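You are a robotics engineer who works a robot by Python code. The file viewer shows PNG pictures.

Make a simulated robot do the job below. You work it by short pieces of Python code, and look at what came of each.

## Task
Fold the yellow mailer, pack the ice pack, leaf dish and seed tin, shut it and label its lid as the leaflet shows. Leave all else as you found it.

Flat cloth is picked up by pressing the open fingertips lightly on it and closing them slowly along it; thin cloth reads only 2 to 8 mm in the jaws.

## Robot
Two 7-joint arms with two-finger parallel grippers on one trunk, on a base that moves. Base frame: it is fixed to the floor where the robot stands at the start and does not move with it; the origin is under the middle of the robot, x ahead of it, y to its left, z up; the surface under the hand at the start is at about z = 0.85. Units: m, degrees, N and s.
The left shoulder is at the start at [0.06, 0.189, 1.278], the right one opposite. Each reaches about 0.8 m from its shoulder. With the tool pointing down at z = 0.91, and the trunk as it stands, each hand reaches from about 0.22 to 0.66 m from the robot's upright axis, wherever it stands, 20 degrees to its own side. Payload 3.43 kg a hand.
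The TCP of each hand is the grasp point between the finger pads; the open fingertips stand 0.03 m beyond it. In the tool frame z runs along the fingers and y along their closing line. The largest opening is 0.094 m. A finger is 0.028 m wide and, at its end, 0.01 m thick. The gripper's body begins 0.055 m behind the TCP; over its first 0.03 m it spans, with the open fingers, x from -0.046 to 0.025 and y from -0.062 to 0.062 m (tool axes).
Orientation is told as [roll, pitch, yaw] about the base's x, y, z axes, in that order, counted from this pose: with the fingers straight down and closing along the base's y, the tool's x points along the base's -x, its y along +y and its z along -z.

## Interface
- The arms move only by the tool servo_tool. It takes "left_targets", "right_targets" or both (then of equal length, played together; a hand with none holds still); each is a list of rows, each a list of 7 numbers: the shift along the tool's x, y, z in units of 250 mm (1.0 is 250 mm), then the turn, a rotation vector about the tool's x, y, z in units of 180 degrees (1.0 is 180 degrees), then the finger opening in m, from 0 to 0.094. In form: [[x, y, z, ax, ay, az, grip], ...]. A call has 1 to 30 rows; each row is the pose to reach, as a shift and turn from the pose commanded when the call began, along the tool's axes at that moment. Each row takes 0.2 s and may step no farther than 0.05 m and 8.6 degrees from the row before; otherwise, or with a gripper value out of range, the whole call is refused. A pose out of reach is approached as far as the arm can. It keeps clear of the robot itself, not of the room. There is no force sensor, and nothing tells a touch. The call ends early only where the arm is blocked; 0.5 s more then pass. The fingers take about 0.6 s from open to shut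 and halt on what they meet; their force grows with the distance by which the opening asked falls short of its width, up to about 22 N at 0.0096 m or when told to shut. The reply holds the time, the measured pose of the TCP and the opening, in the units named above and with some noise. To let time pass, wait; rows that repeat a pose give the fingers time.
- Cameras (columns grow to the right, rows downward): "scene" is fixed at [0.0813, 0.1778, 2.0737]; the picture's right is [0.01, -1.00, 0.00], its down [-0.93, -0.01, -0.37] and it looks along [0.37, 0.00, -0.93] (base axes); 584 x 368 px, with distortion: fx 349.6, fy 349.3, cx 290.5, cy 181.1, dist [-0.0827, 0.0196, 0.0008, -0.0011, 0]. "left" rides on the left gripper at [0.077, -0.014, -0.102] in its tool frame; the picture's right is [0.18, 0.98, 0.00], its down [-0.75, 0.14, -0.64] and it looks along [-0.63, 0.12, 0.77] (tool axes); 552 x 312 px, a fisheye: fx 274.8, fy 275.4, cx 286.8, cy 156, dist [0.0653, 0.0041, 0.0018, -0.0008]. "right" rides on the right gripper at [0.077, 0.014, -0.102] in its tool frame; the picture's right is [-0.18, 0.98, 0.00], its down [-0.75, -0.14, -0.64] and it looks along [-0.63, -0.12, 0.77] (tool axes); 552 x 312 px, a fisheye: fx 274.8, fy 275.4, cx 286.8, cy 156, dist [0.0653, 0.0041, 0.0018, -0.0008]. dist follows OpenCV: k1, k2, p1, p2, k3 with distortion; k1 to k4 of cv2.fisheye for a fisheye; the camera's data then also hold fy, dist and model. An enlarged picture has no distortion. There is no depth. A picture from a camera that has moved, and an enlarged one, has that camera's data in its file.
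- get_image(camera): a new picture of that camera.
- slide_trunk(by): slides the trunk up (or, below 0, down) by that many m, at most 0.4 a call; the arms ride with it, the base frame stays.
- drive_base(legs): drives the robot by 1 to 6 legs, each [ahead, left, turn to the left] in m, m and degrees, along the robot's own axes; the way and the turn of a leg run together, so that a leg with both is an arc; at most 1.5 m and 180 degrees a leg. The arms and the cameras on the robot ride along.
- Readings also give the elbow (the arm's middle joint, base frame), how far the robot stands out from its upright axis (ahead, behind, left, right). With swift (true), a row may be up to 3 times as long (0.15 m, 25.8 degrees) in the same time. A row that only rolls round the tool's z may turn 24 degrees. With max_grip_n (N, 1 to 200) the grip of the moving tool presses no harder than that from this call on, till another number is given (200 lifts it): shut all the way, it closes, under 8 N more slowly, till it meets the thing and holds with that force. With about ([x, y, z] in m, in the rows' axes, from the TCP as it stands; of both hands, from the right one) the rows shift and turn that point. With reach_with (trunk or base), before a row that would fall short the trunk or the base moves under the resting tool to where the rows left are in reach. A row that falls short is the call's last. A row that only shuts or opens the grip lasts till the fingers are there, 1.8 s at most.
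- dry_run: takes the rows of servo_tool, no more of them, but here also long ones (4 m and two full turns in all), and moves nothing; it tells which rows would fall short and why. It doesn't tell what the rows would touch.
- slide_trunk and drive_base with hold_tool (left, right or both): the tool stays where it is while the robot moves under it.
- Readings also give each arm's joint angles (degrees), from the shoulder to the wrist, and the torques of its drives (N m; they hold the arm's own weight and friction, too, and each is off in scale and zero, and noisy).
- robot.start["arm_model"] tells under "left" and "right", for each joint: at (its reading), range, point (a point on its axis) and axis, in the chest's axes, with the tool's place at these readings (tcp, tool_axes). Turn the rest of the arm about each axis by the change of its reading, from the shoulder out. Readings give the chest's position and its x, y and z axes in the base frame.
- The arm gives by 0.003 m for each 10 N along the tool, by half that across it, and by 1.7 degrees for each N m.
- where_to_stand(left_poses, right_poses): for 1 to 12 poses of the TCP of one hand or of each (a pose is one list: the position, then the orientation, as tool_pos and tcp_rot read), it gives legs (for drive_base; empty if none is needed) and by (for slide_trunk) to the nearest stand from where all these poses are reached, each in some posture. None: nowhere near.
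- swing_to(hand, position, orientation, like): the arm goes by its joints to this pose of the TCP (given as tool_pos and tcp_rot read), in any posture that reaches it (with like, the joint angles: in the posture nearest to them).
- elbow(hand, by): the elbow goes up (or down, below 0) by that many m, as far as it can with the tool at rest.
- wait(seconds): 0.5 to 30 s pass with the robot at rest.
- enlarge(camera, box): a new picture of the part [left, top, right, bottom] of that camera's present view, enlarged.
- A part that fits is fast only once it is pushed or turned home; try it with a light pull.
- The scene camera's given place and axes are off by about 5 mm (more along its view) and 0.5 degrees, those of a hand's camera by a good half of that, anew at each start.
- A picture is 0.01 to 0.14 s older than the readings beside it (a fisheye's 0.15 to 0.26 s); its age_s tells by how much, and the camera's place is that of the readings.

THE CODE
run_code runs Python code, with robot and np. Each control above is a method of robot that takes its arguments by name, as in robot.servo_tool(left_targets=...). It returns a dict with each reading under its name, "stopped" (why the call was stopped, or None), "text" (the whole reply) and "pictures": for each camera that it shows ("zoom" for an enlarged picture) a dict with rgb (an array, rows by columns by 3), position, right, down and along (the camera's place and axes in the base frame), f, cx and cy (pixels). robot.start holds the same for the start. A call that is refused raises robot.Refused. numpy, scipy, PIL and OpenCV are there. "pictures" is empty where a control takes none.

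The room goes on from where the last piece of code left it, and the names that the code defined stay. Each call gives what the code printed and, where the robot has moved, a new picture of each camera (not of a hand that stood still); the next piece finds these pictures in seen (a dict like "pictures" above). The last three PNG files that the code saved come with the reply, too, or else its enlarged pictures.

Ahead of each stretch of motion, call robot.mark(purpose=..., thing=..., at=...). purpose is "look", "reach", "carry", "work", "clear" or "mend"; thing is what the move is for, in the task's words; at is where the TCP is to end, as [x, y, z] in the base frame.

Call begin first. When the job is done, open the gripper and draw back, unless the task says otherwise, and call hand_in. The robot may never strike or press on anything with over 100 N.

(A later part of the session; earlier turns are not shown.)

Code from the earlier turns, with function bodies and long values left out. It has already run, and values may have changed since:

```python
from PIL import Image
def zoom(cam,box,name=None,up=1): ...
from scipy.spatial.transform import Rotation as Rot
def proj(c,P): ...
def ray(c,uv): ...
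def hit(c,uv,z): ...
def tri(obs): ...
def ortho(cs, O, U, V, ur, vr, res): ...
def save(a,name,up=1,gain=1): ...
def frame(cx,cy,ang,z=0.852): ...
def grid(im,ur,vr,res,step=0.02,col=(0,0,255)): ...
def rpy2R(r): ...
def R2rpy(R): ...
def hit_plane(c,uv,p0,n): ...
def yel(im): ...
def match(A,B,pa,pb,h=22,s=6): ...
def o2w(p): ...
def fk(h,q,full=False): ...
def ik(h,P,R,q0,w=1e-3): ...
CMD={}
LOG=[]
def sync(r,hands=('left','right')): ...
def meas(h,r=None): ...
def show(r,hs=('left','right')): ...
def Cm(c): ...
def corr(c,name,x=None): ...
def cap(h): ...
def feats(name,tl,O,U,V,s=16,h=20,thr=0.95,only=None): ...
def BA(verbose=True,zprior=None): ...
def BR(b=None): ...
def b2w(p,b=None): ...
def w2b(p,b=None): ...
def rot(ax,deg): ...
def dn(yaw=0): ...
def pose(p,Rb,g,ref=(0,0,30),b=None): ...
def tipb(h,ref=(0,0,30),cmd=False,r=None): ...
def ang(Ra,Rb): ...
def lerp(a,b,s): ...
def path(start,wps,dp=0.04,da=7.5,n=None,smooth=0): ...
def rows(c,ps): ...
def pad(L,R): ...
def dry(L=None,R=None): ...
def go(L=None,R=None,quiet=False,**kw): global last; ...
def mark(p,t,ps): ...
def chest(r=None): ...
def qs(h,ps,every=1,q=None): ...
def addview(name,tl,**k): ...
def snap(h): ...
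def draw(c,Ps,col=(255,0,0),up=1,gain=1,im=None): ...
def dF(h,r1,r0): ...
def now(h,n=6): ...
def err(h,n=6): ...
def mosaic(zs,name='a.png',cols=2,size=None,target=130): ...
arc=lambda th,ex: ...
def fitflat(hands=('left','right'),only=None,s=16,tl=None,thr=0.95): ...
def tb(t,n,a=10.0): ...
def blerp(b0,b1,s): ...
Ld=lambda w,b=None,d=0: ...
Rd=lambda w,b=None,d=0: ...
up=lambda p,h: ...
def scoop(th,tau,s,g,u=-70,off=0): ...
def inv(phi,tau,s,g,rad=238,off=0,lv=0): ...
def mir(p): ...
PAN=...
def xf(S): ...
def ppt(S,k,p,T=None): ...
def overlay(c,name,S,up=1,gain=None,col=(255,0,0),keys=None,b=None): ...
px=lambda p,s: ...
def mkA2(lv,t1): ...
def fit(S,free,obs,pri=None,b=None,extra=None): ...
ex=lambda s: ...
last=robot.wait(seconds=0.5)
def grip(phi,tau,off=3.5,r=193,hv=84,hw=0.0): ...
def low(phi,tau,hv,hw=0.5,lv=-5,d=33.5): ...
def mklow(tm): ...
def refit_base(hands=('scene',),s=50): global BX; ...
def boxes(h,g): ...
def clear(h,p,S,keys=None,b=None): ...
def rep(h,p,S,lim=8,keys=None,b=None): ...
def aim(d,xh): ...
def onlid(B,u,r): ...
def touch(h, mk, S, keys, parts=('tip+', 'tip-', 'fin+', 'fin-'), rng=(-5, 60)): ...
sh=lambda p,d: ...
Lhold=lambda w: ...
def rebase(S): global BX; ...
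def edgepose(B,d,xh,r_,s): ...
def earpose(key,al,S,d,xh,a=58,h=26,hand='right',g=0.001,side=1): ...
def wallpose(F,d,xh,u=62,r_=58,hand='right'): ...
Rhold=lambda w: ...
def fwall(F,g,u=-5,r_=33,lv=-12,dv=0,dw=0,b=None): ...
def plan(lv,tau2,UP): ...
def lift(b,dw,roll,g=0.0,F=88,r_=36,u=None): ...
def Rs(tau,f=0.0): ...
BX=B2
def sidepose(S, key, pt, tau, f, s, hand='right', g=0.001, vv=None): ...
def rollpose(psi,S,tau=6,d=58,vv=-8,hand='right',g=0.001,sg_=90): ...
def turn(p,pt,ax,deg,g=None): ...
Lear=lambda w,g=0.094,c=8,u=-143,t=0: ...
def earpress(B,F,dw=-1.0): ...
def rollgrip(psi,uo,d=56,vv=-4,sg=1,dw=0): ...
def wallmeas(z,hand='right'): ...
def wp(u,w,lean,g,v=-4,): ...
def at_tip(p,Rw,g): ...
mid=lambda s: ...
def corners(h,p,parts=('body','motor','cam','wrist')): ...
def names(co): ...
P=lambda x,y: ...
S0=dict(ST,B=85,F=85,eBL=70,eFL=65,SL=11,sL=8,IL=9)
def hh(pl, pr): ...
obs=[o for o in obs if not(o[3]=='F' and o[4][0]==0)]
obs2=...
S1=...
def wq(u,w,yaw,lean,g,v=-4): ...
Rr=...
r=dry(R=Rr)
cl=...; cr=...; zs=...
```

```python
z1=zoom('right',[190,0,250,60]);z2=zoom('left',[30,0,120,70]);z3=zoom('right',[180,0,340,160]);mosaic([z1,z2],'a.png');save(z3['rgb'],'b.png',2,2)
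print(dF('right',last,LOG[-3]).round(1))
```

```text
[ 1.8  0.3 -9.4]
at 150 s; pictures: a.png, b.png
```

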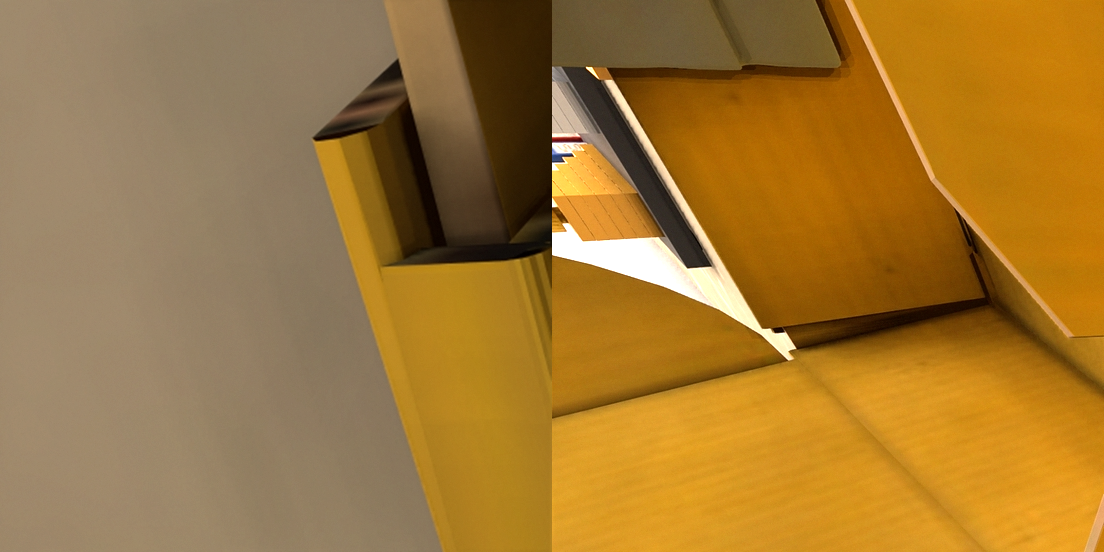

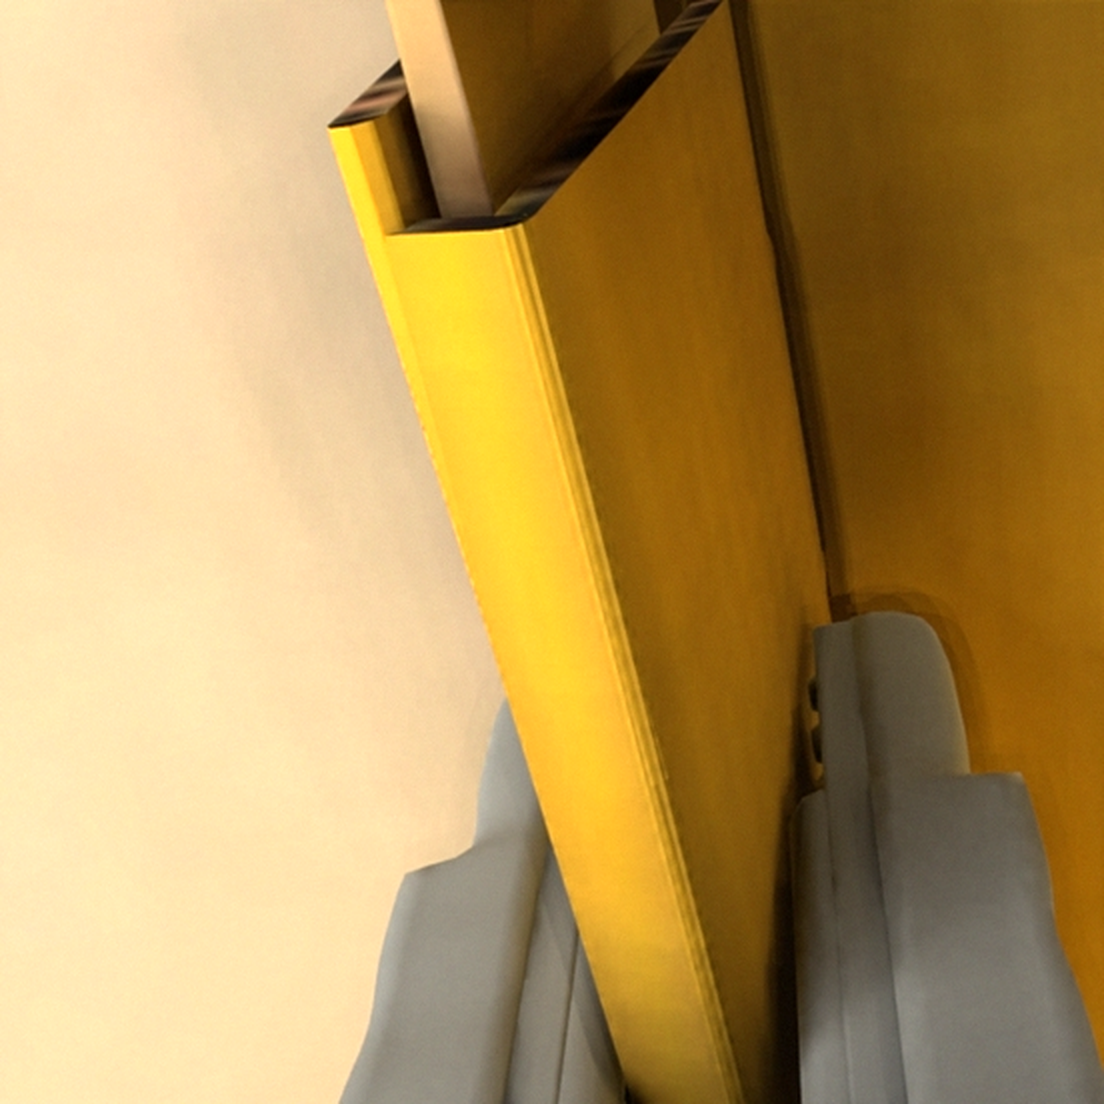

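```python
Rr=[wq(124,27.5,0,-3,0),wq(123.5,29,0,0,0),wq(123,29,0,3,0)]
mark('work','right inner wall of the mailer: tabs into the slots',Rr[-1]);go(R=Rr);print(tipb('right'),dF('right',last,LOG[-4]).round(1))
z2=zoom('left',[30,0,120,70]);z3=zoom('right',[180,0,340,160]);mosaic([z3,z2],'a.png')
```

```text
t 151.2 stopped None chest z 1.2745
  right [ 0.5351 -0.3829  0.9104] [3.3, 0.2, 11.3] gap 0.0129 err [-2.8 -3.3  1.4] [0.3 0.3 0.6] 
     q [-7.8, 64.3, 0.3, 108.6, 26.8, 7.2, -19.4] tq [0.49, -16.33, -7.04, 0.26, -0.03, 0.02, 0.01]
[125.5652  -7.4478  30.4499] [1.3 0.  1.8]
at 151 s; pictures: scene, right, a.png
```

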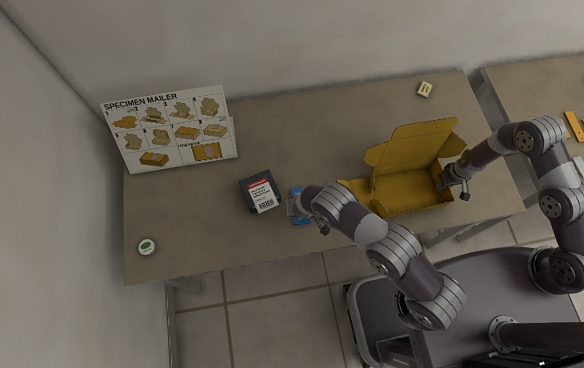

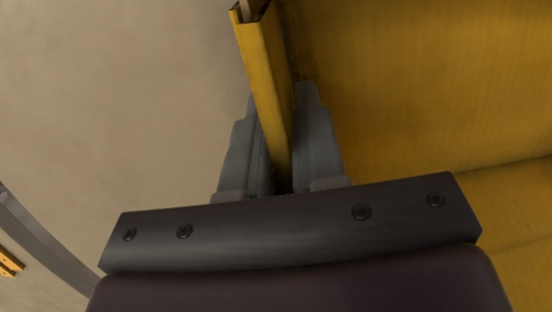

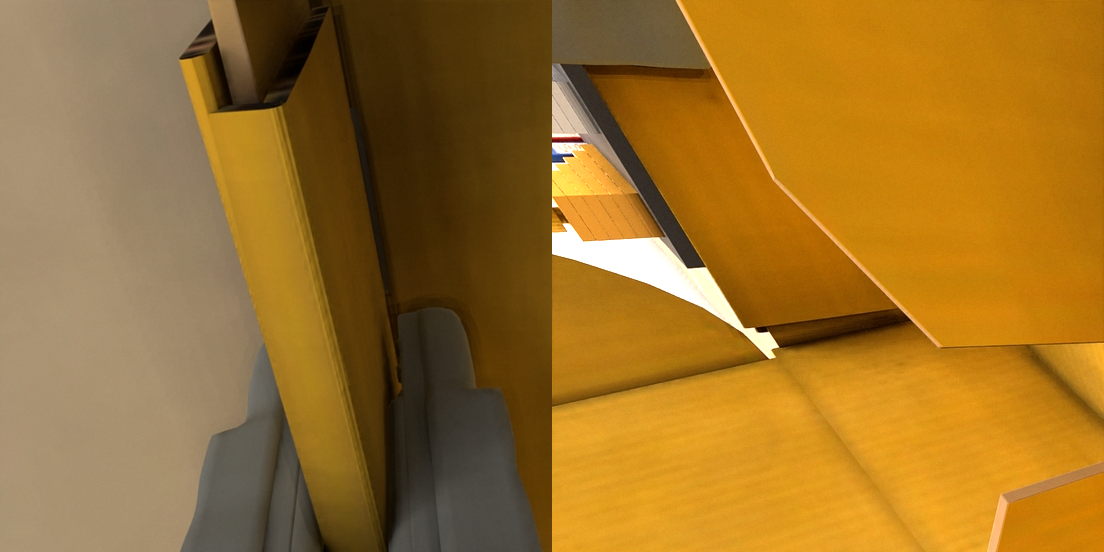

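```python
def avg(n=12):
    rs=[robot.get_image(camera='scene') for _ in range(n)];o={}
    for h in('left','right'):
        ms=[meas(h,r) for r in rs];o[h]=(np.mean([m[0] for m in ms],0),Rot.from_matrix([m[1] for m in ms]).mean().as_matrix())
        print(h,'err',((o[h][0]-CMD[h][0])*1000).round(1),(Rot.from_matrix(o[h][1]@CMD[h][1].T).as_rotvec()*57.3).round(2),'sd',(np.std([m[0] for m in ms],0)*1000).round(1))
    return o
o=avg()
```

```text
Traceback (most recent call last):
  File "code127", line 8, in <module>
    o=avg()
  File "code127", line 5, in avg
    ms=[meas(h,r) for r in rs];o[h]=(np.mean([m[0] for m in ms],0),Rot.from_matrix([m[1] for m in ms]).mean().as_matrix())
        ~~~~^^^^^
  File "code9", line 8, in meas
    r=r or last;return np.array(r[h+'_tool_pos'],float),rpy2R(r[h+'_tcp_rot'])
                                ~^^^^^^^^^^^^^^^
KeyError: 'left_tool_pos'
at 151 s; pictures: none, as the robot has not moved
```

```python
CAMT={'left':np.array([.077,-.014,-.102]),'right':np.array([.077,.014,-.102])}
for h in('left','right'):
    cs_=[snap(h) for _ in range(4)];print(h,[((np.array(c['position'])-(CMD[h][0]+CMD[h][1]@CAMT[h]))*1000).round(1) for c in cs_])
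    print([((meas(h,r)[0]-CMD[h][0])*1000).round(1) for r in LOG[-3:]])
    c,A=chest();P_,R_=fk(h,last[h+'_joint angles'])[:2];print('fk',((c+A@P_-CMD[h][0])*1000).round(1))
```

```text
left [array([-2.3, -6. ,  1.9]), array([-2.3, -6. ,  1.9]), array([-2.3, -6. ,  1.9]), array([-2.3, -6. ,  1.9])]
[array([0., 0., 0.]), array([-1.3, -3.4,  0.8]), array([-1.3, -3.3,  0.7])]
fk [-2.7 -4.5  4.1]
right [array([-3.4, -5.3,  0.4]), array([-3.4, -5.3,  0.4]), array([-3.4, -5.3,  0.4]), array([-3.4, -5.3,  0.4])]
[array([-15.5,  85.1,  91.2]), array([-5.1,  1.4, -1.8]), array([-2.8, -3.3,  1.4])]
fk [-4.6 -4.9  2.3]
at 151 s; pictures: none, as the robot has not moved
```

```python
for h in('left','right'): CMD[h][0]=CMD[h][0]+np.array([-2.5,-4,1])/1000
print(tipb('right',cmd=True))
Rr=[wq(126,30,0,.5,0,-7),wq(126,26,0,-1,0,-7),wq(126,20,0,-1.5,0,-7),wq(126,14,0,-1.5,0,-7)]
r0=last;mark('work','right inner wall of the mailer: press down',Rr[-1]);go(R=Rr,max_grip_n=14);print(tipb('right'),dF('right',last,r0).round(1))
z2=zoom('left',[40,0,120,70]);z3=zoom('right',[180,0,340,160]);za=zoom('scene',[412,160,447,200]);mosaic([z3,z2,za],'a.png')
```

```text
[126.4685  -7.1968  30.    ]
t 152.6 stopped None chest z 1.275
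  right [ 0.5361 -0.3793  0.8984] [-0.7, -0.3, 11.3] gap 0.0138 err [1.1 1.5 4.4] [ 0.8 -0.1  0.6] 
     q [-10.7, 68.7, -4.2, 109.0, -7.0, 6.1, 17.1] tq [-0.17, -9.11, -3.15, 1.56, 0.2, 0.45, -0.07]
[124.3027  -5.5141  18.4027] [ -1.6  -1.9 -16.5]
at 153 s; pictures: scene, right, a.png
```

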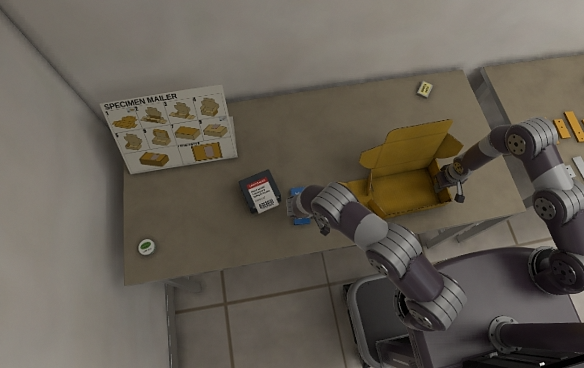

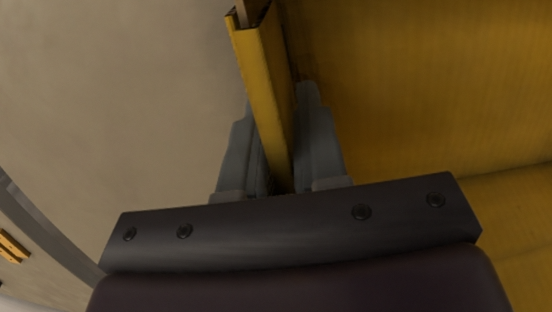

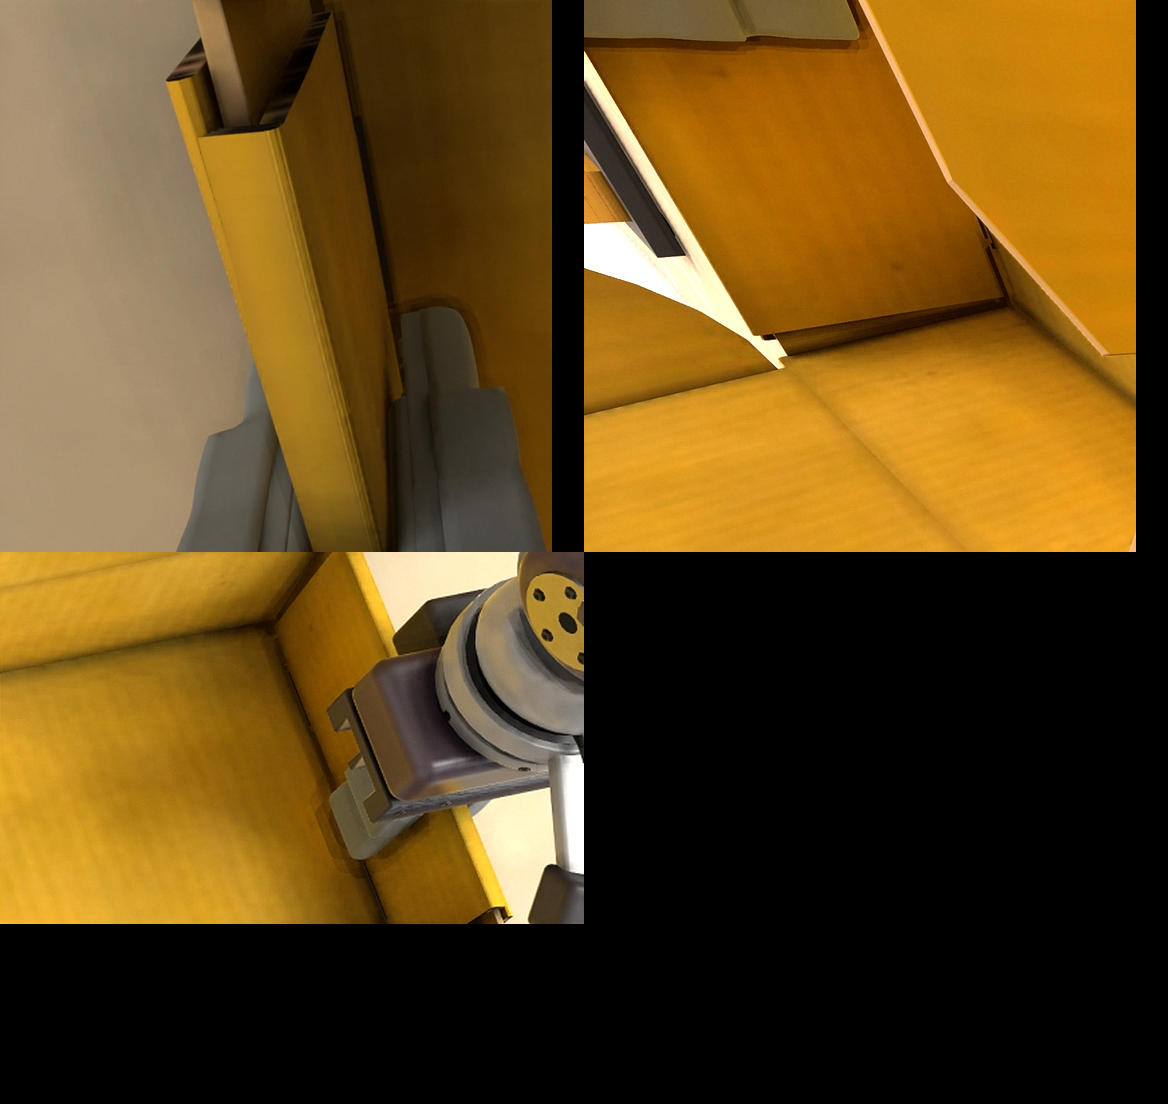

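```python
z1=zoom('right',[222,0,272,50]);z2=zoom('right',[265,20,315,70]);z3=zoom('left',[78,15,118,55]);za=zoom('scene',[418,168,436,186])
mosaic([z1,z2,z3,za],'a.png',target=140)
```

```text
at 153 s; pictures: a.png
```

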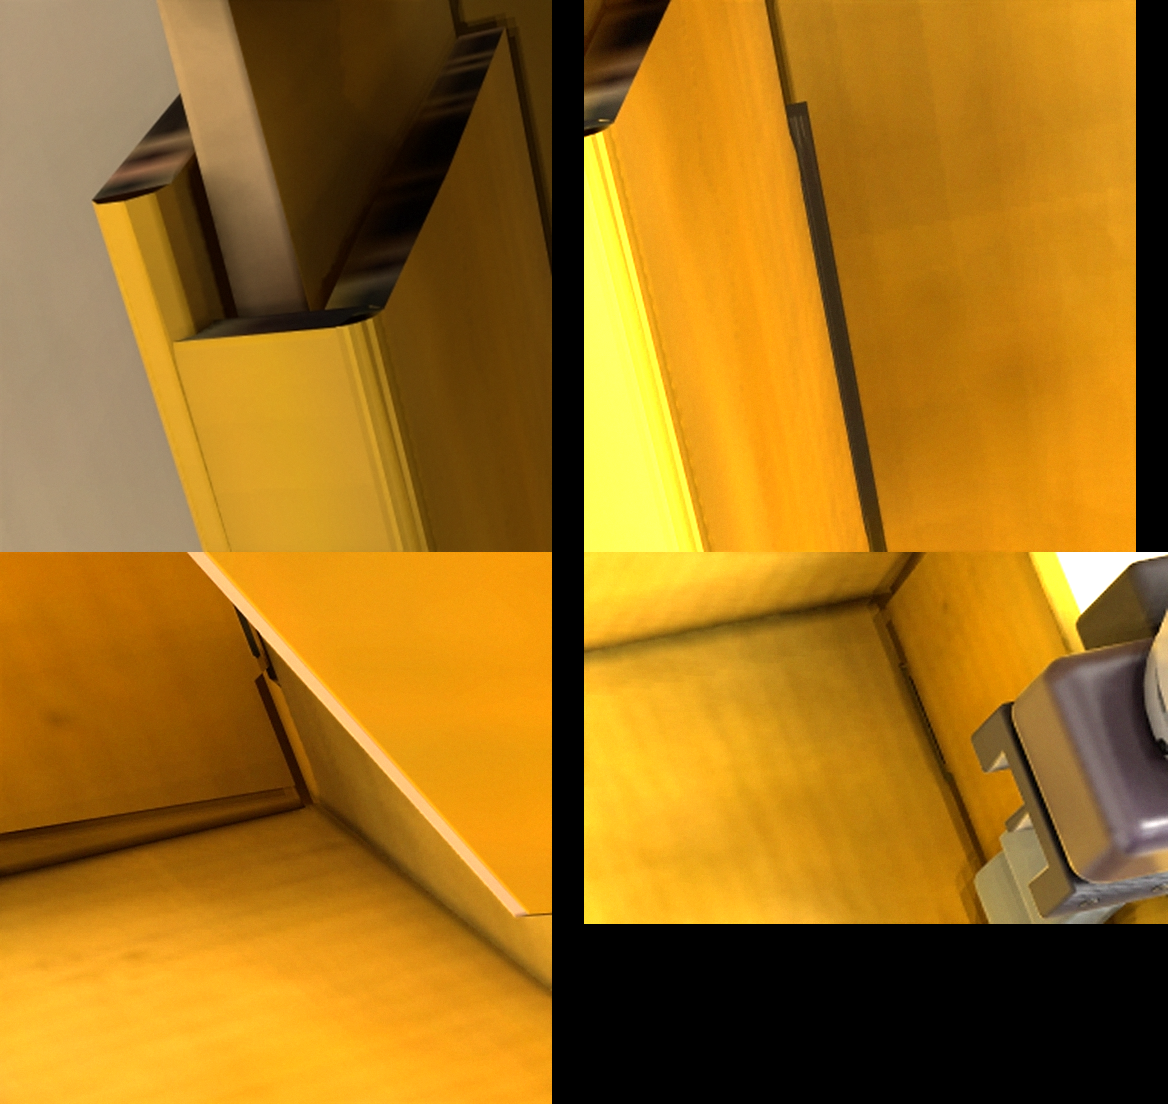

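```python
Rr=[wq(125.3,17,0,-1,0,-7),wq(125,18.5,0,0,0,-7),wq(125,19,0,0,22,-7)]
mark('work','right inner wall of the mailer: test the tabs',Rr[-1]);go(R=Rr,max_grip_n=200)
z2=zoom('right',[265,20,315,70]);z3=zoom('left',[78,15,118,55]);z1=zoom('right',[180,0,380,200]);za=zoom('scene',[412,160,447,200])
mosaic([z1,z2,z3,za],'a.png',target=140)
```

```text
t 153.8 stopped None chest z 1.2753
  right [ 0.5363 -0.3792  0.8993] [1.0, 0.1, 11.4] gap 0.0226 err [1.3 1.4 0.3] [1.  0.3 0.7] 
     q [-9.6, 68.7, -4.4, 109.1, 7.0, 6.5, 2.1] tq [0.12, -16.32, -6.45, 0.63, -0.09, -0.02, 0.06]
at 154 s; pictures: scene, right, a.png
```

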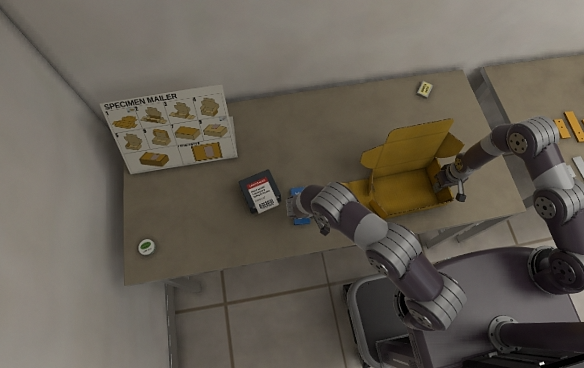

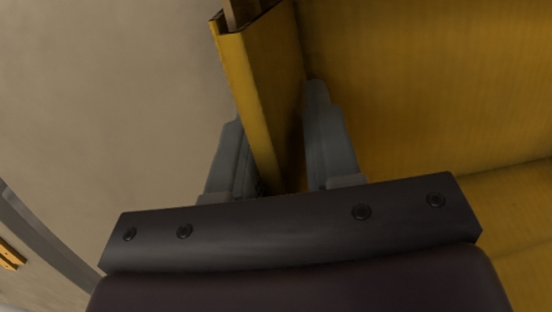

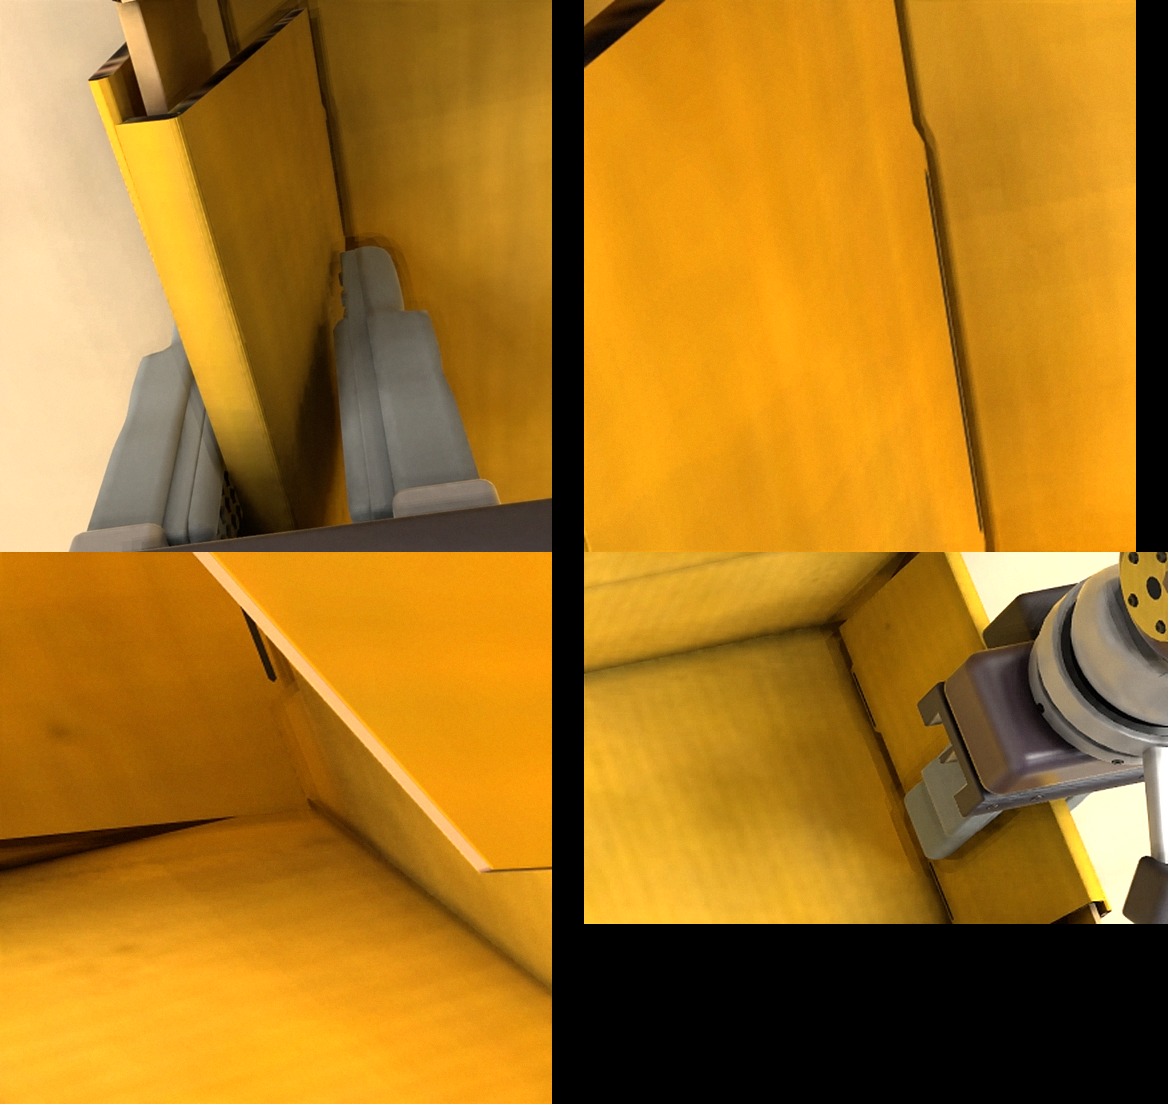

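```python
zs=zoom('scene',[320,115,480,225]);cl=snap('left');cr=snap('right')
S=dict(S0,SL=10,sL=16,IL=16,sR=84,IR=84,yaw=2,du=3,dv=6)
Image.fromarray(overlay(zs,'scene',S,2)).save('s.png');Image.fromarray(overlay(cl,'left',S,2)).save('l.png');Image.fromarray(overlay(cr,'right',S,2)).save('r.png')
```

```text
at 154 s; pictures: s.png, l.png, r.png
```

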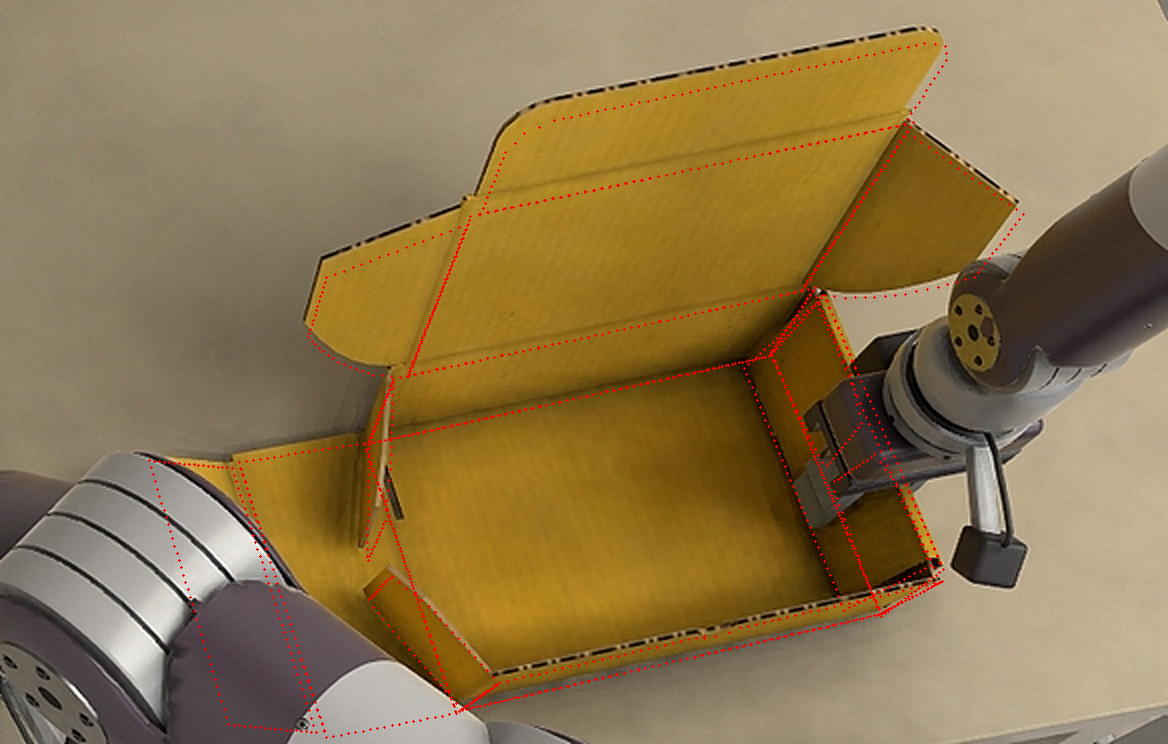

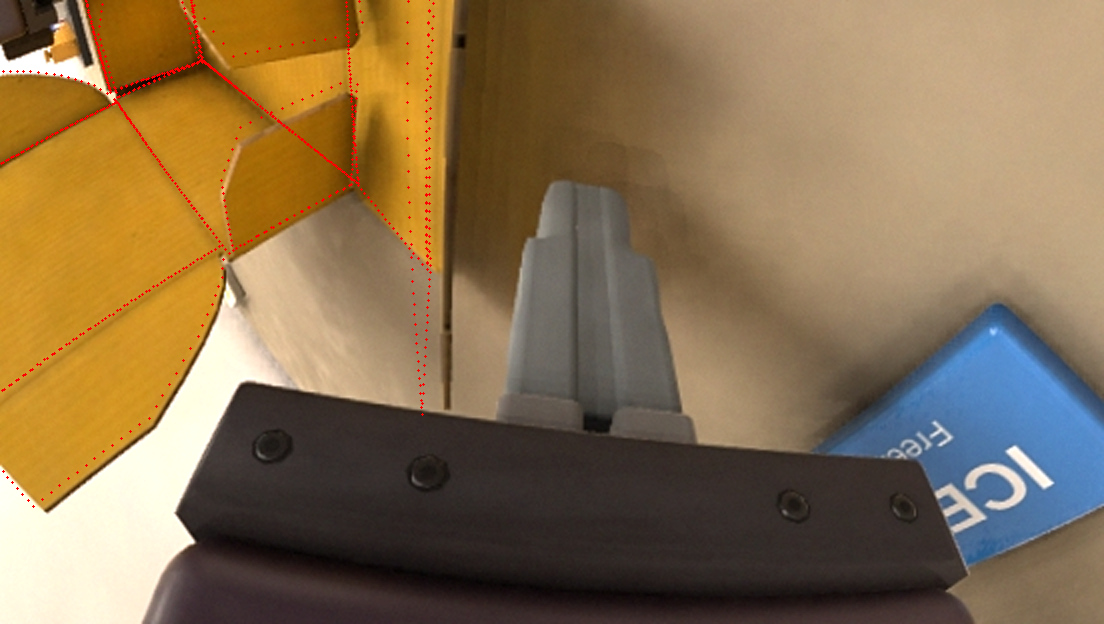

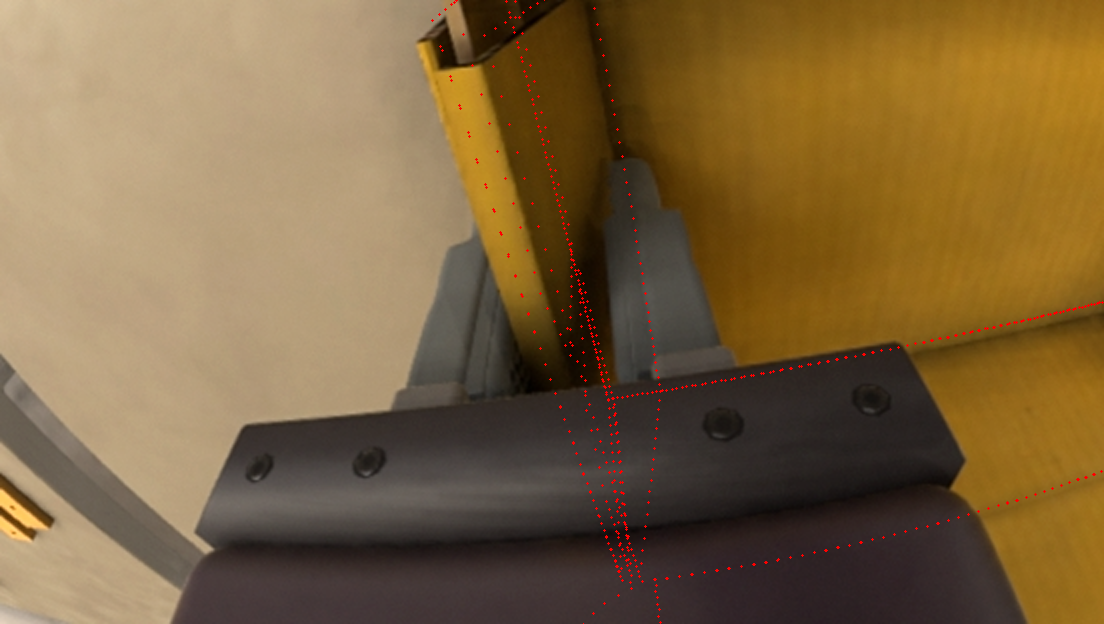

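```python
obs=[(zs,'scene',P(468,197),'lid',(-114,316.4)),(zs,'scene',P(909,112),'lid',(114,316.4)),(zs,'scene',P(494,677),'F',(-122,-157)),(zs,'scene',P(941,574),'F',(122,-157)),
(zs,'scene',P(387,467),'base',(-118.5,60,2)),(zs,'scene',P(401,518),'base',(-118.5,26,2)),(zs,'scene',P(1018,203),'wR',(181.5,286)),(zs,'scene',P(321,259),'wL',(-181.5,286)),(zs,'scene',P(232,456),'SL',(-202,82)),
(zs,'scene',P(390,567),'eFL',(-198.5,-139.6)),(zs,'scene',P(362,547),'eBL',(-198.5,88.5)),
(cl,'left',P(355,190),'base',(-124,81)),(cl,'left',P(231,260),'eBL',(-121.5,155.5)),(cl,'left',P(239,146),'eBL',(-198.5,139.6)),(cl,'left',P(232,70),'eFL',(-198.5,-139.6)),(cl,'left',P(438,270),'SL',(-202,82)),(cl,'left',P(447,410),'IL',(-283,75.4)),(cl,'left',P(47,511),'wL',(-181.5,286)),
(cr,'right',P(422,42),'SR',(202,-82))]
S1=fit(S,['du','dv','yaw','B','F','lid','wR','wL','eBL','eFL','SL','IL','SR'],obs)
ST=rebase(S1);print(BX,tipb('right',cmd=True),tipb('left',cmd=True))
z1=zoom('left',[0,0,70,60]);za=zoom('scene',[425,160,470,200]);mosaic([z1,za],'a.png',target=140)
```

```text
{'du': 4.4, 'dv': 10.3, 'yaw': 1.5, 'B': 83.6, 'F': 84.5, 'lid': 0.3, 'wR': 44.3, 'wL': -0.4, 'eBL': 68.5, 'eFL': 64.9, 'SL': 4.4, 'IL': 19.5, 'SR': 88.4} res [0.7 1.4 1.7 1.8 1.5 1.7 0.8 1.1 1.5 0.3 0.8 1.3 2.2 0.9 0.4 0.8 0.2 0.8 0.8]
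{'c': array([ 0.5301, -0.2609]), 'a': 12.12992481293881} [118.0657 -20.3977  19.    ] [-288.0969   -5.1698   28.0181]
at 154 s; pictures: a.png
```

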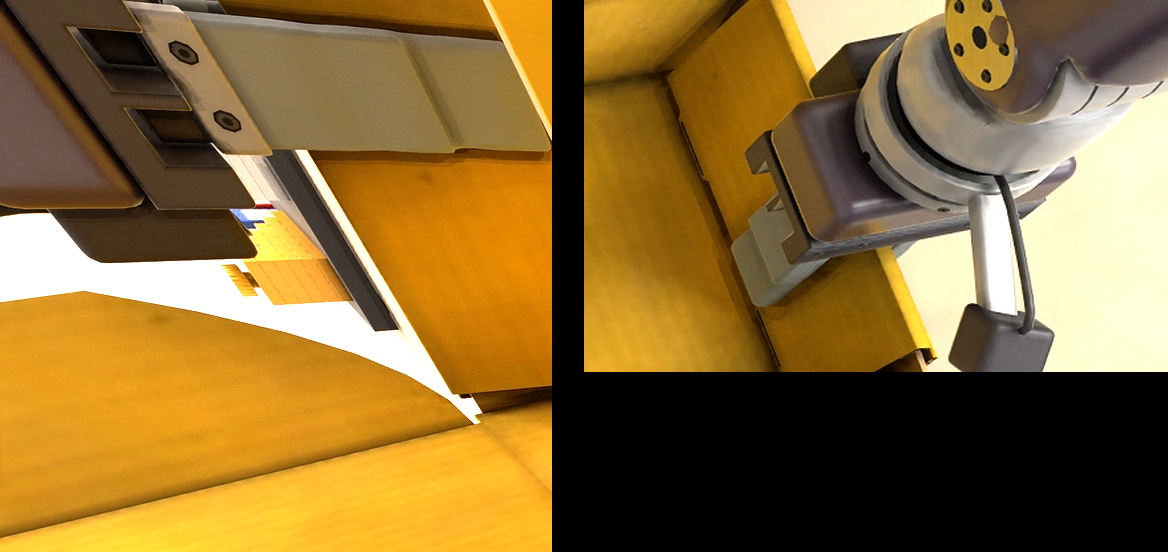

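```python
c=corr(z1,'left');Pm,Rm_=CMD['right'][0],CMD['right'][1]
def intool(uv,y):
    o,d=ray(c,uv);o=(o-Pm)@Rm_*1000;d=d@Rm_;return (o+d*(y-o[1])/d[1]).round(1)
for nm,uv,y in[('tip',(549,150),21),('step',(456,152),27),('carrier',(222,153),30),('carrier2',(272,154),14),('bar',(257,208),55),('bar',(257,208),62),('motor',(257,256),28),('motor',(257,256),18),('motor top',(90,260),25),('wall top',(304,150),3)]: print(nm,intool(uv,y))
def wpp(u,v,w,pitch,lean,g): return pose([u,v,w],rot('v',lean)@rot('u',pitch)@dn(0),g/1000)
for v,pt in[(-50,-25),(35,25)]:
    ps=[lerp(tuple(CMD['right']),wpp(121,v,20,pt,0,24),s) for s in(.25,.5,.75,1)];print(rep('right',ps[-1],dict(ST,sR=90,IR=90),14));qs('right',ps)
```

```text
tip [-13.   21.   28.3]
step [-12.9  27.    0.5]
carrier [-13.8  30.  -54.3]
carrier2 [-17.5  14.  -42.7]
bar [-20.7  55.  -56. ]
bar [-18.9  62.  -56.4]
motor [-40.4  28.  -61.2]
motor [-43.3  18.  -60.8]
motor top [-40.9  25.  -94.5]
wall top [-18.8   3.  -33.8]
wrist/wR:-16 motor/sR:0 motor/IR:0 motor/SR:0 fin-/sR:3 fin-/SR:3 motor/eBR:4 wrist/tuck:5 car-/sR:5 car-/SR:5 motor/wR:6 body/IR:6 body/sR:6 fin+/IR:6 body/SR:7 tip-/SR:7 fin+/sR:8 wrist/lid:8 fin-/eFR:8 tip+/IR:8 car+/IR:9 fin+/eFR:9 car+/sR:9 fin-/IR:9 car-/eFR:9 tip-/eFR:10 car+/eFR:10 car-/IR:11 tip+/eFR:11 tip+/base:12 fin+/SR:12 tip-/IR:13
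right 0 [ -9.  71.  -6. 105.   4.  16.   6.] 0.0 0.0
right 1 [ -9.  73.  -7. 101.   4.  26.   5.] 0.0 0.0
right 2 [-9. 76. -8. 96.  4. 35.  4.] 0.0 0.0
right 3 [ -8.  79. -10.  91.   4.  44.   3.] 0.0 0.0
fin-/SR:3 fin-/sR:3 car-/SR:5 car-/sR:5 body/sR:6 body/IR:6 fin+/IR:6 body/SR:7 tip-/SR:7 fin+/sR:8 fin-/eBR:8 tip+/IR:8 car+/IR:9 fin+/eBR:9 car+/sR:9 fin-/IR:9 car-/eBR:10 tip-/eBR:10 car-/IR:11 fin-/eFR:11 car-/eFR:11 car+/eBR:11 tip+/eBR:11 fin+/eFR:12 car+/eFR:12 tip+/base:12 fin+/SR:12 body/eFR:12 tip-/IR:13 cam/F:14
right 0 [-10.  71.  -8. 113.  23.  -3. -13.] 0.0 0.0
right 1 [-10.  70.  -6. 115.  10. -11.  -1.] 0.0 0.0
right 2 [-11.  71.  -5. 116.   9. -20.   1.] 0.0 0.0
right 3 [-11.  71.  -4. 116.   8. -29.   1.] 0.0 0.0
at 154 s; pictures: none, as the robot has not moved
```

```python
_boxes=boxes
def boxes(h,g):
    B=_boxes(h,g);B['motor']=[(-45,-25),(-25,25),(-100,-61)];B['bar']=[(-20,20),(-60,60),(-65,-55)];B['body']=[(-25,25),(-55,55),(-115,-65)];B['wrist']=[(-38,38),(-38,38),(-240,-115)];return B
SH=dict(ST,sR=90,IR=90,SR=90)
for v,pt,ln,w in[(-58,-22,-3,12.5),(-58,-22,0,16),(-60,-21,-3,11.5)]: print(rep('right',wpp(121,v,w,pt,ln,13),SH,9))
print(ppt(ST,'IL',(-283,0)),ppt(ST,'IL',(-208,0)))
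def tilt(t,f=.1): return aim((np.sin(np.radians(t)),f,-np.cos(np.radians(t))),(0,-1,0))
def Rv(t): return rot('v',-t)@dn(0)     # left hand leaning left by t, fingers square to the creases
hg=ppt(ST,'IL',(-208,0))[0];t=42;ax=np.array([np.sin(np.radians(t)),0,-np.cos(np.radians(t))])
Lg=pose(hg-ax*42+[0,-4,0],Rv(t),0.);La=tuple(CMD['left'])
Ls=[pose([-291,-6,45],lerp(La,Lg,.35)[1].T.T@np.eye(3) if 0 else BR().T@lerp(La,Lg,.35)[1],.001),pose([-282,-5,62],BR().T@lerp(La,Lg,.7)[1],.02),pose([-269,-4,66],Rv(t),.036),pose([-252,-4,52],Rv(t),.036),pose(hg-ax*42+[0,-4,0],Rv(t),.03),Lg]
for p in Ls: print(w2b(p[0]+p[1]@[0,0,.03]).round(0),rep('left',p,ST,12))
qs('left',Ls,2);dry(Ls)
```

```text
fin-/SR:-3 car-/SR:-2 car-/sR:-2 fin-/eFR:-1 motor/sR:0 motor/IR:0 motor/SR:0 car-/eFR:1 fin+/IR:1 tip-/SR:1 tip+/IR:2 fin-/IR:3 wrist/wR:3 bar/IR:4 bar/sR:4 tip-/eFR:4 car-/IR:4 car+/IR:4 bar/SR:4 fin+/eFR:4 tip+/base:4 car+/sR:5 tip+/eFR:6 fin-/sR:6 tip+/table:6 tip-/base:7 fin+/SR:7 tip-/IR:7 car+/eFR:8 tip-/table:8 fin+/sR:8 motor/eBR:8 tip+/SR:8
wrist/wR:-2 fin+/IR:-0 fin-/SR:0 car+/sR:1 car+/IR:1 car-/SR:1 car-/sR:2 tip+/IR:2 tip-/SR:3 fin-/eFR:3 fin+/sR:3 fin-/sR:3 fin+/eFR:3 motor/sR:4 motor/IR:4 motor/SR:4 car-/eFR:4 car+/eFR:5 tip-/eFR:5 tip+/eFR:6 fin+/SR:6 fin-/IR:6 bar/IR:7 bar/sR:7 bar/SR:7 car+/SR:7 car-/IR:8 tip+/SR:8 tip-/IR:9 tip+/base:9
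fin-/SR:-3 car-/SR:-2 car-/sR:-2 fin-/eFR:-1 motor/sR:0 motor/IR:0 car-/eFR:1 motor/SR:1 fin+/IR:1 tip-/SR:1 tip+/IR:2 fin-/IR:3 bar/sR:4 bar/IR:4 tip-/eFR:4 tip+/base:4 bar/SR:4 car-/IR:4 car+/IR:4 fin+/eFR:4 car+/sR:5 tip+/table:6 tip+/eFR:6 tip-/base:6 fin+/SR:7 tip-/table:7 fin-/sR:7 tip-/IR:7 car+/eFR:8 wrist/wR:8 tip+/SR:8 tip+/F:8 fin+/sR:9
[[-264.9252    0.       57.1877]] [[-207.3942    0.        9.0713]]
[-291.   -6.   45.] 
[-282.   -5.   62.] 
[-269.   -4.   66.] 
[-252.   -4.   52.] tip+/IL:11 fin+/IL:12
[-235.   -4.   40.] fin+/IL:1 tip+/IL:5
[-235.   -4.   40.] fin+/IL:-7 tip+/IL:-4 tip-/IL:5 fin-/IL:5
left 0 [ 35.  65.  22.  74.  47.  52. -73.] 0.0 0.0
left 2 [ 32.  72.   2.  86.  45.  54. -69.] 0.0 0.0
left 4 [ 28.  74.   4.  86.  51.  50. -72.] 0.0 0.0
left 5 [ 28.  74.   4.  86.  51.  50. -72.] 0.0 0.0
dry: every row is in reach
at 154 s; pictures: scene
```

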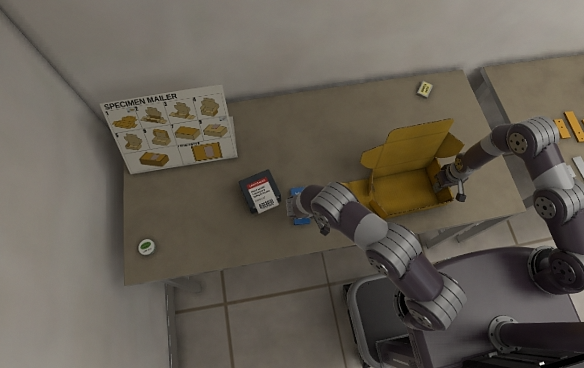

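```python
def wmid(pt,ln,g,u=119,v0=-20,w=19.5):
    return wpp(u,v0+29*np.sin(np.radians(pt)),w,pt,ln,g)
Rr=[wmid(7,0,24,118.3),wmid(14,0,24,118.6),wmid(21,-1.5,24,119,w=20),wmid(28,-4,24,119.5,w=20.5),wmid(28,-3,0,120.5,w=20.5),wmid(28,1,0,120.5,w=21)]
for p in Rr: print(rep('right',p,dict(SH,sR=84,IR=84),8))
print(rep('right',wmid(28,0,13,120.5,w=14.3),SH,20))
qs('right',Rr);dry(R=Rr)
```

```text
tip+/IR:-2 fin+/IR:-0 fin-/SR:3 fin-/sR:3 car-/SR:4 car-/sR:4 fin-/eFR:5 tip-/SR:5 car-/eFR:7 tip-/eFR:8
tip+/IR:-2 fin+/IR:-1 fin-/SR:3 fin-/sR:3 car-/SR:5 car-/sR:5 fin-/eFR:6 tip-/SR:6 car-/eFR:7 car+/IR:8 fin+/sR:8
tip+/IR:-3 fin+/IR:-1 fin-/sR:2 fin-/SR:2 car-/SR:3 car-/sR:3 fin-/eFR:5 tip-/SR:5 car-/eFR:6 tip-/eFR:8 car+/IR:8 fin-/IR:8
tip+/IR:-4 fin+/IR:-1 fin-/SR:-0 fin-/sR:-0 car-/SR:1 car-/sR:1 fin-/eFR:3 car-/eFR:4 tip-/SR:5 bar/sR:6 bar/IR:6 fin-/IR:6 bar/SR:7 car-/IR:7 tip-/eFR:7
fin+/IR:-10 fin-/SR:-9 car-/SR:-9 car-/sR:-9 fin-/eFR:-7 car-/eFR:-6 tip-/SR:-5 car+/IR:-4 tip-/eFR:-3 car-/IR:-3 fin-/IR:-3 fin+/eFR:-2 tip+/IR:-2 car+/sR:-1 fin-/sR:-1 tip-/eBR:-0 tip+/eFR:-0 fin+/sR:0 tip+/eBR:1 fin+/SR:1 car+/eFR:1 tip+/SR:2 car+/SR:4 bar/sR:5 bar/IR:5 bar/SR:6 tip-/IR:7
fin+/IR:-10 fin-/SR:-7 car+/IR:-6 car+/sR:-5 car-/SR:-5 car-/sR:-4 tip-/SR:-4 fin-/eFR:-4 fin+/eFR:-3 car-/eFR:-2 tip-/eFR:-2 car+/eFR:-2 fin+/SR:-1 fin+/sR:-1 fin-/sR:-1 tip+/IR:-1 tip-/eBR:-0 tip+/eFR:-0 tip+/eBR:0 fin-/IR:0 car+/SR:0 car-/IR:1 tip+/SR:2 bar/sR:6 bar/IR:6 bar/SR:7
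fin-/SR:-1 bar/SR:-0 bar/sR:0 bar/IR:0 fin+/IR:0 car-/SR:1 car-/sR:1 car+/sR:2 car+/IR:2 fin-/eFR:2 tip-/SR:2 tip+/IR:3 bar/eFR:3 car-/eFR:3 fin+/eFR:4 tip-/eFR:4 tip-/eBR:5 car+/eFR:5 fin-/IR:5 tip+/base:6 fin-/sR:6 fin+/sR:6 tip-/base:6 body/sR:6 body/IR:6 body/SR:6 tip+/eFR:6 fin+/SR:6 tip+/eBR:7 car-/IR:7 tip+/table:8 tip-/table:8 car+/SR:8 tip-/IR:8 tip+/SR:9 body/eFR:10 fin-/eBR:11 fin+/eBR:12 body/F:17
right 0 [-11.  68.  -3. 114.  11.  -6.  -2.] 0.0 0.0
right 1 [-11.  67.  -0. 117.   8. -18.   2.] 0.0 0.0
right 2 [-13.  67.   2. 120.  11. -30.   1.] 0.0 0.0
right 3 [-16.  68.   4. 121.  15. -41.  -1.] 0.0 0.0
right 4 [-15.  68.   4. 121.  13. -41.   0.] 0.0 0.0
right 5 [-12.  68.   5. 122.   6. -42.   5.] 0.0 0.0
dry: every row is in reach
at 154 s; pictures: scene
```

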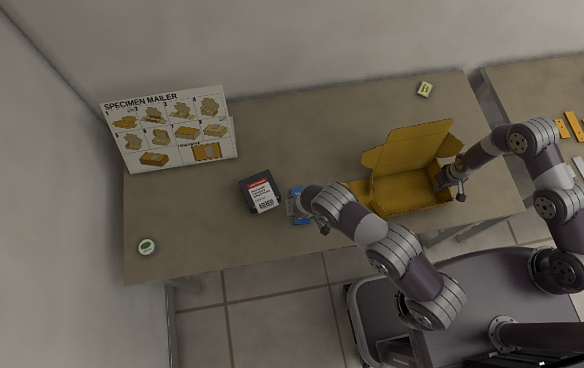

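```python
Rr=[wmid(7,0,22,118.3),wmid(14,0,22,118.6),wmid(21,-1.5,22,119,w=20),wmid(28,-4,22,119.5,w=20.5),wmid(28,-3,0,120.5,w=20.5),wmid(28,1,0,120.5,w=21)]
mark('work','right inner wall of the mailer: tabs into the slots',Rr[-1]);r0=last;go(R=Rr);print(tipb('right'))
z1=zoom('left',[0,0,120,70]);za=zoom('scene',[412,160,462,215]);z2=zoom('right',[200,0,400,200]);mosaic([z1,za,z2],'a.png',target=140)
```

```text
t 155.4 stopped None chest z 1.2753
  right [ 0.5367 -0.3812  0.8988] [1.6, -27.8, 12.2] gap 0.0129 err [1.2 2.2 1.3] [0.4 0.3 0.8] 
     q [-11.5, 66.6, 6.0, 121.3, 4.7, -41.9, 5.5] tq [0.2, -13.44, -5.18, 0.81, 0.05, -0.69, -0.02]
[118.1668  -4.8738  22.2729]
at 155 s; pictures: scene, right, a.png
```

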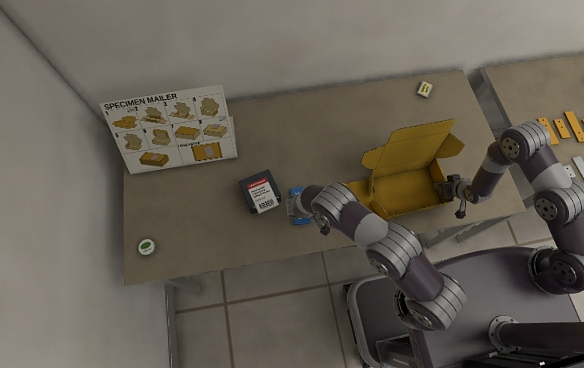

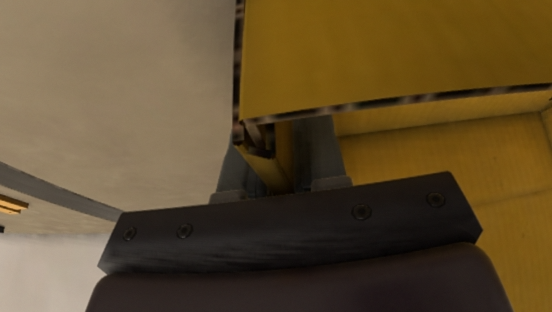

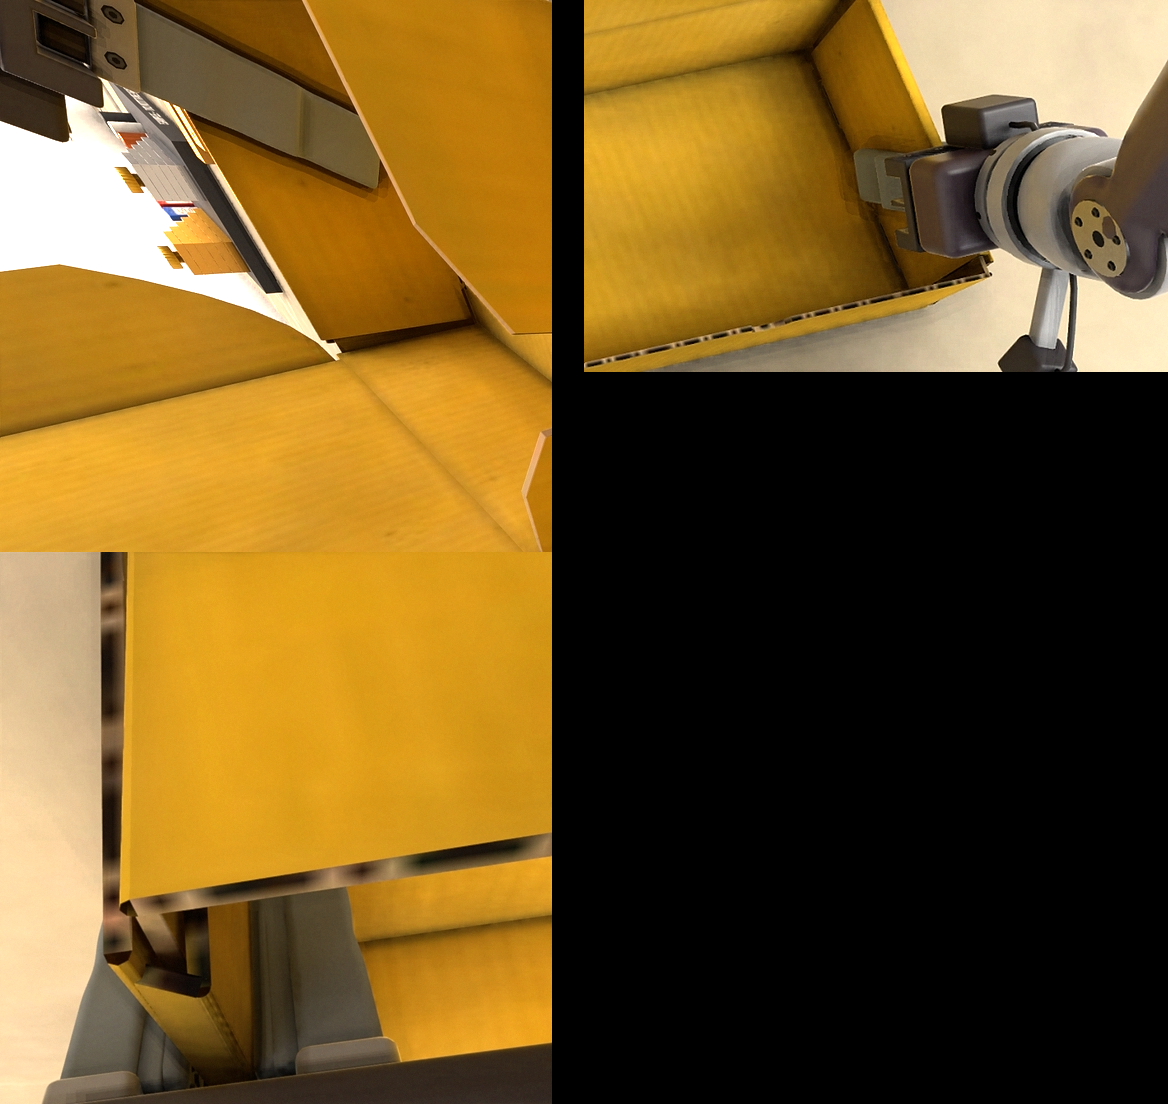

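```python
Rr=[wmid(28,0,0,120.5,w=16),wmid(28,-1,0,120.5,w=9),wmid(28,-1,0,120.5,w=3)]
mark('work','right inner wall of the mailer: press its top down',Rr[-1]);r0=last;go(R=Rr,max_grip_n=16);print(tipb('right'),dF('right',last,r0).round(1))
z1=zoom('left',[0,0,120,70]);z3=zoom('left',[78,15,118,55]);z2=zoom('right',[220,110,310,200]);mosaic([z1,z3,z2],'a.png',target=140)
```

```text
t 156.2 stopped None chest z 1.2751
  right [ 0.5346 -0.3802  0.8889] [-0.5, -27.0, 13.1] gap 0.014 err [-0.7  2.3  9.4] [0.3 1.1 0.7] 
     q [-12.6, 68.2, 5.8, 119.3, 7.8, -40.2, 3.3] tq [0.78, -2.22, -0.46, 1.84, -0.08, 1.31, -0.04]
[117.6338  -7.0802  12.1708] [  0.3   5.7 -32.1]
at 156 s; pictures: scene, right, a.png
```

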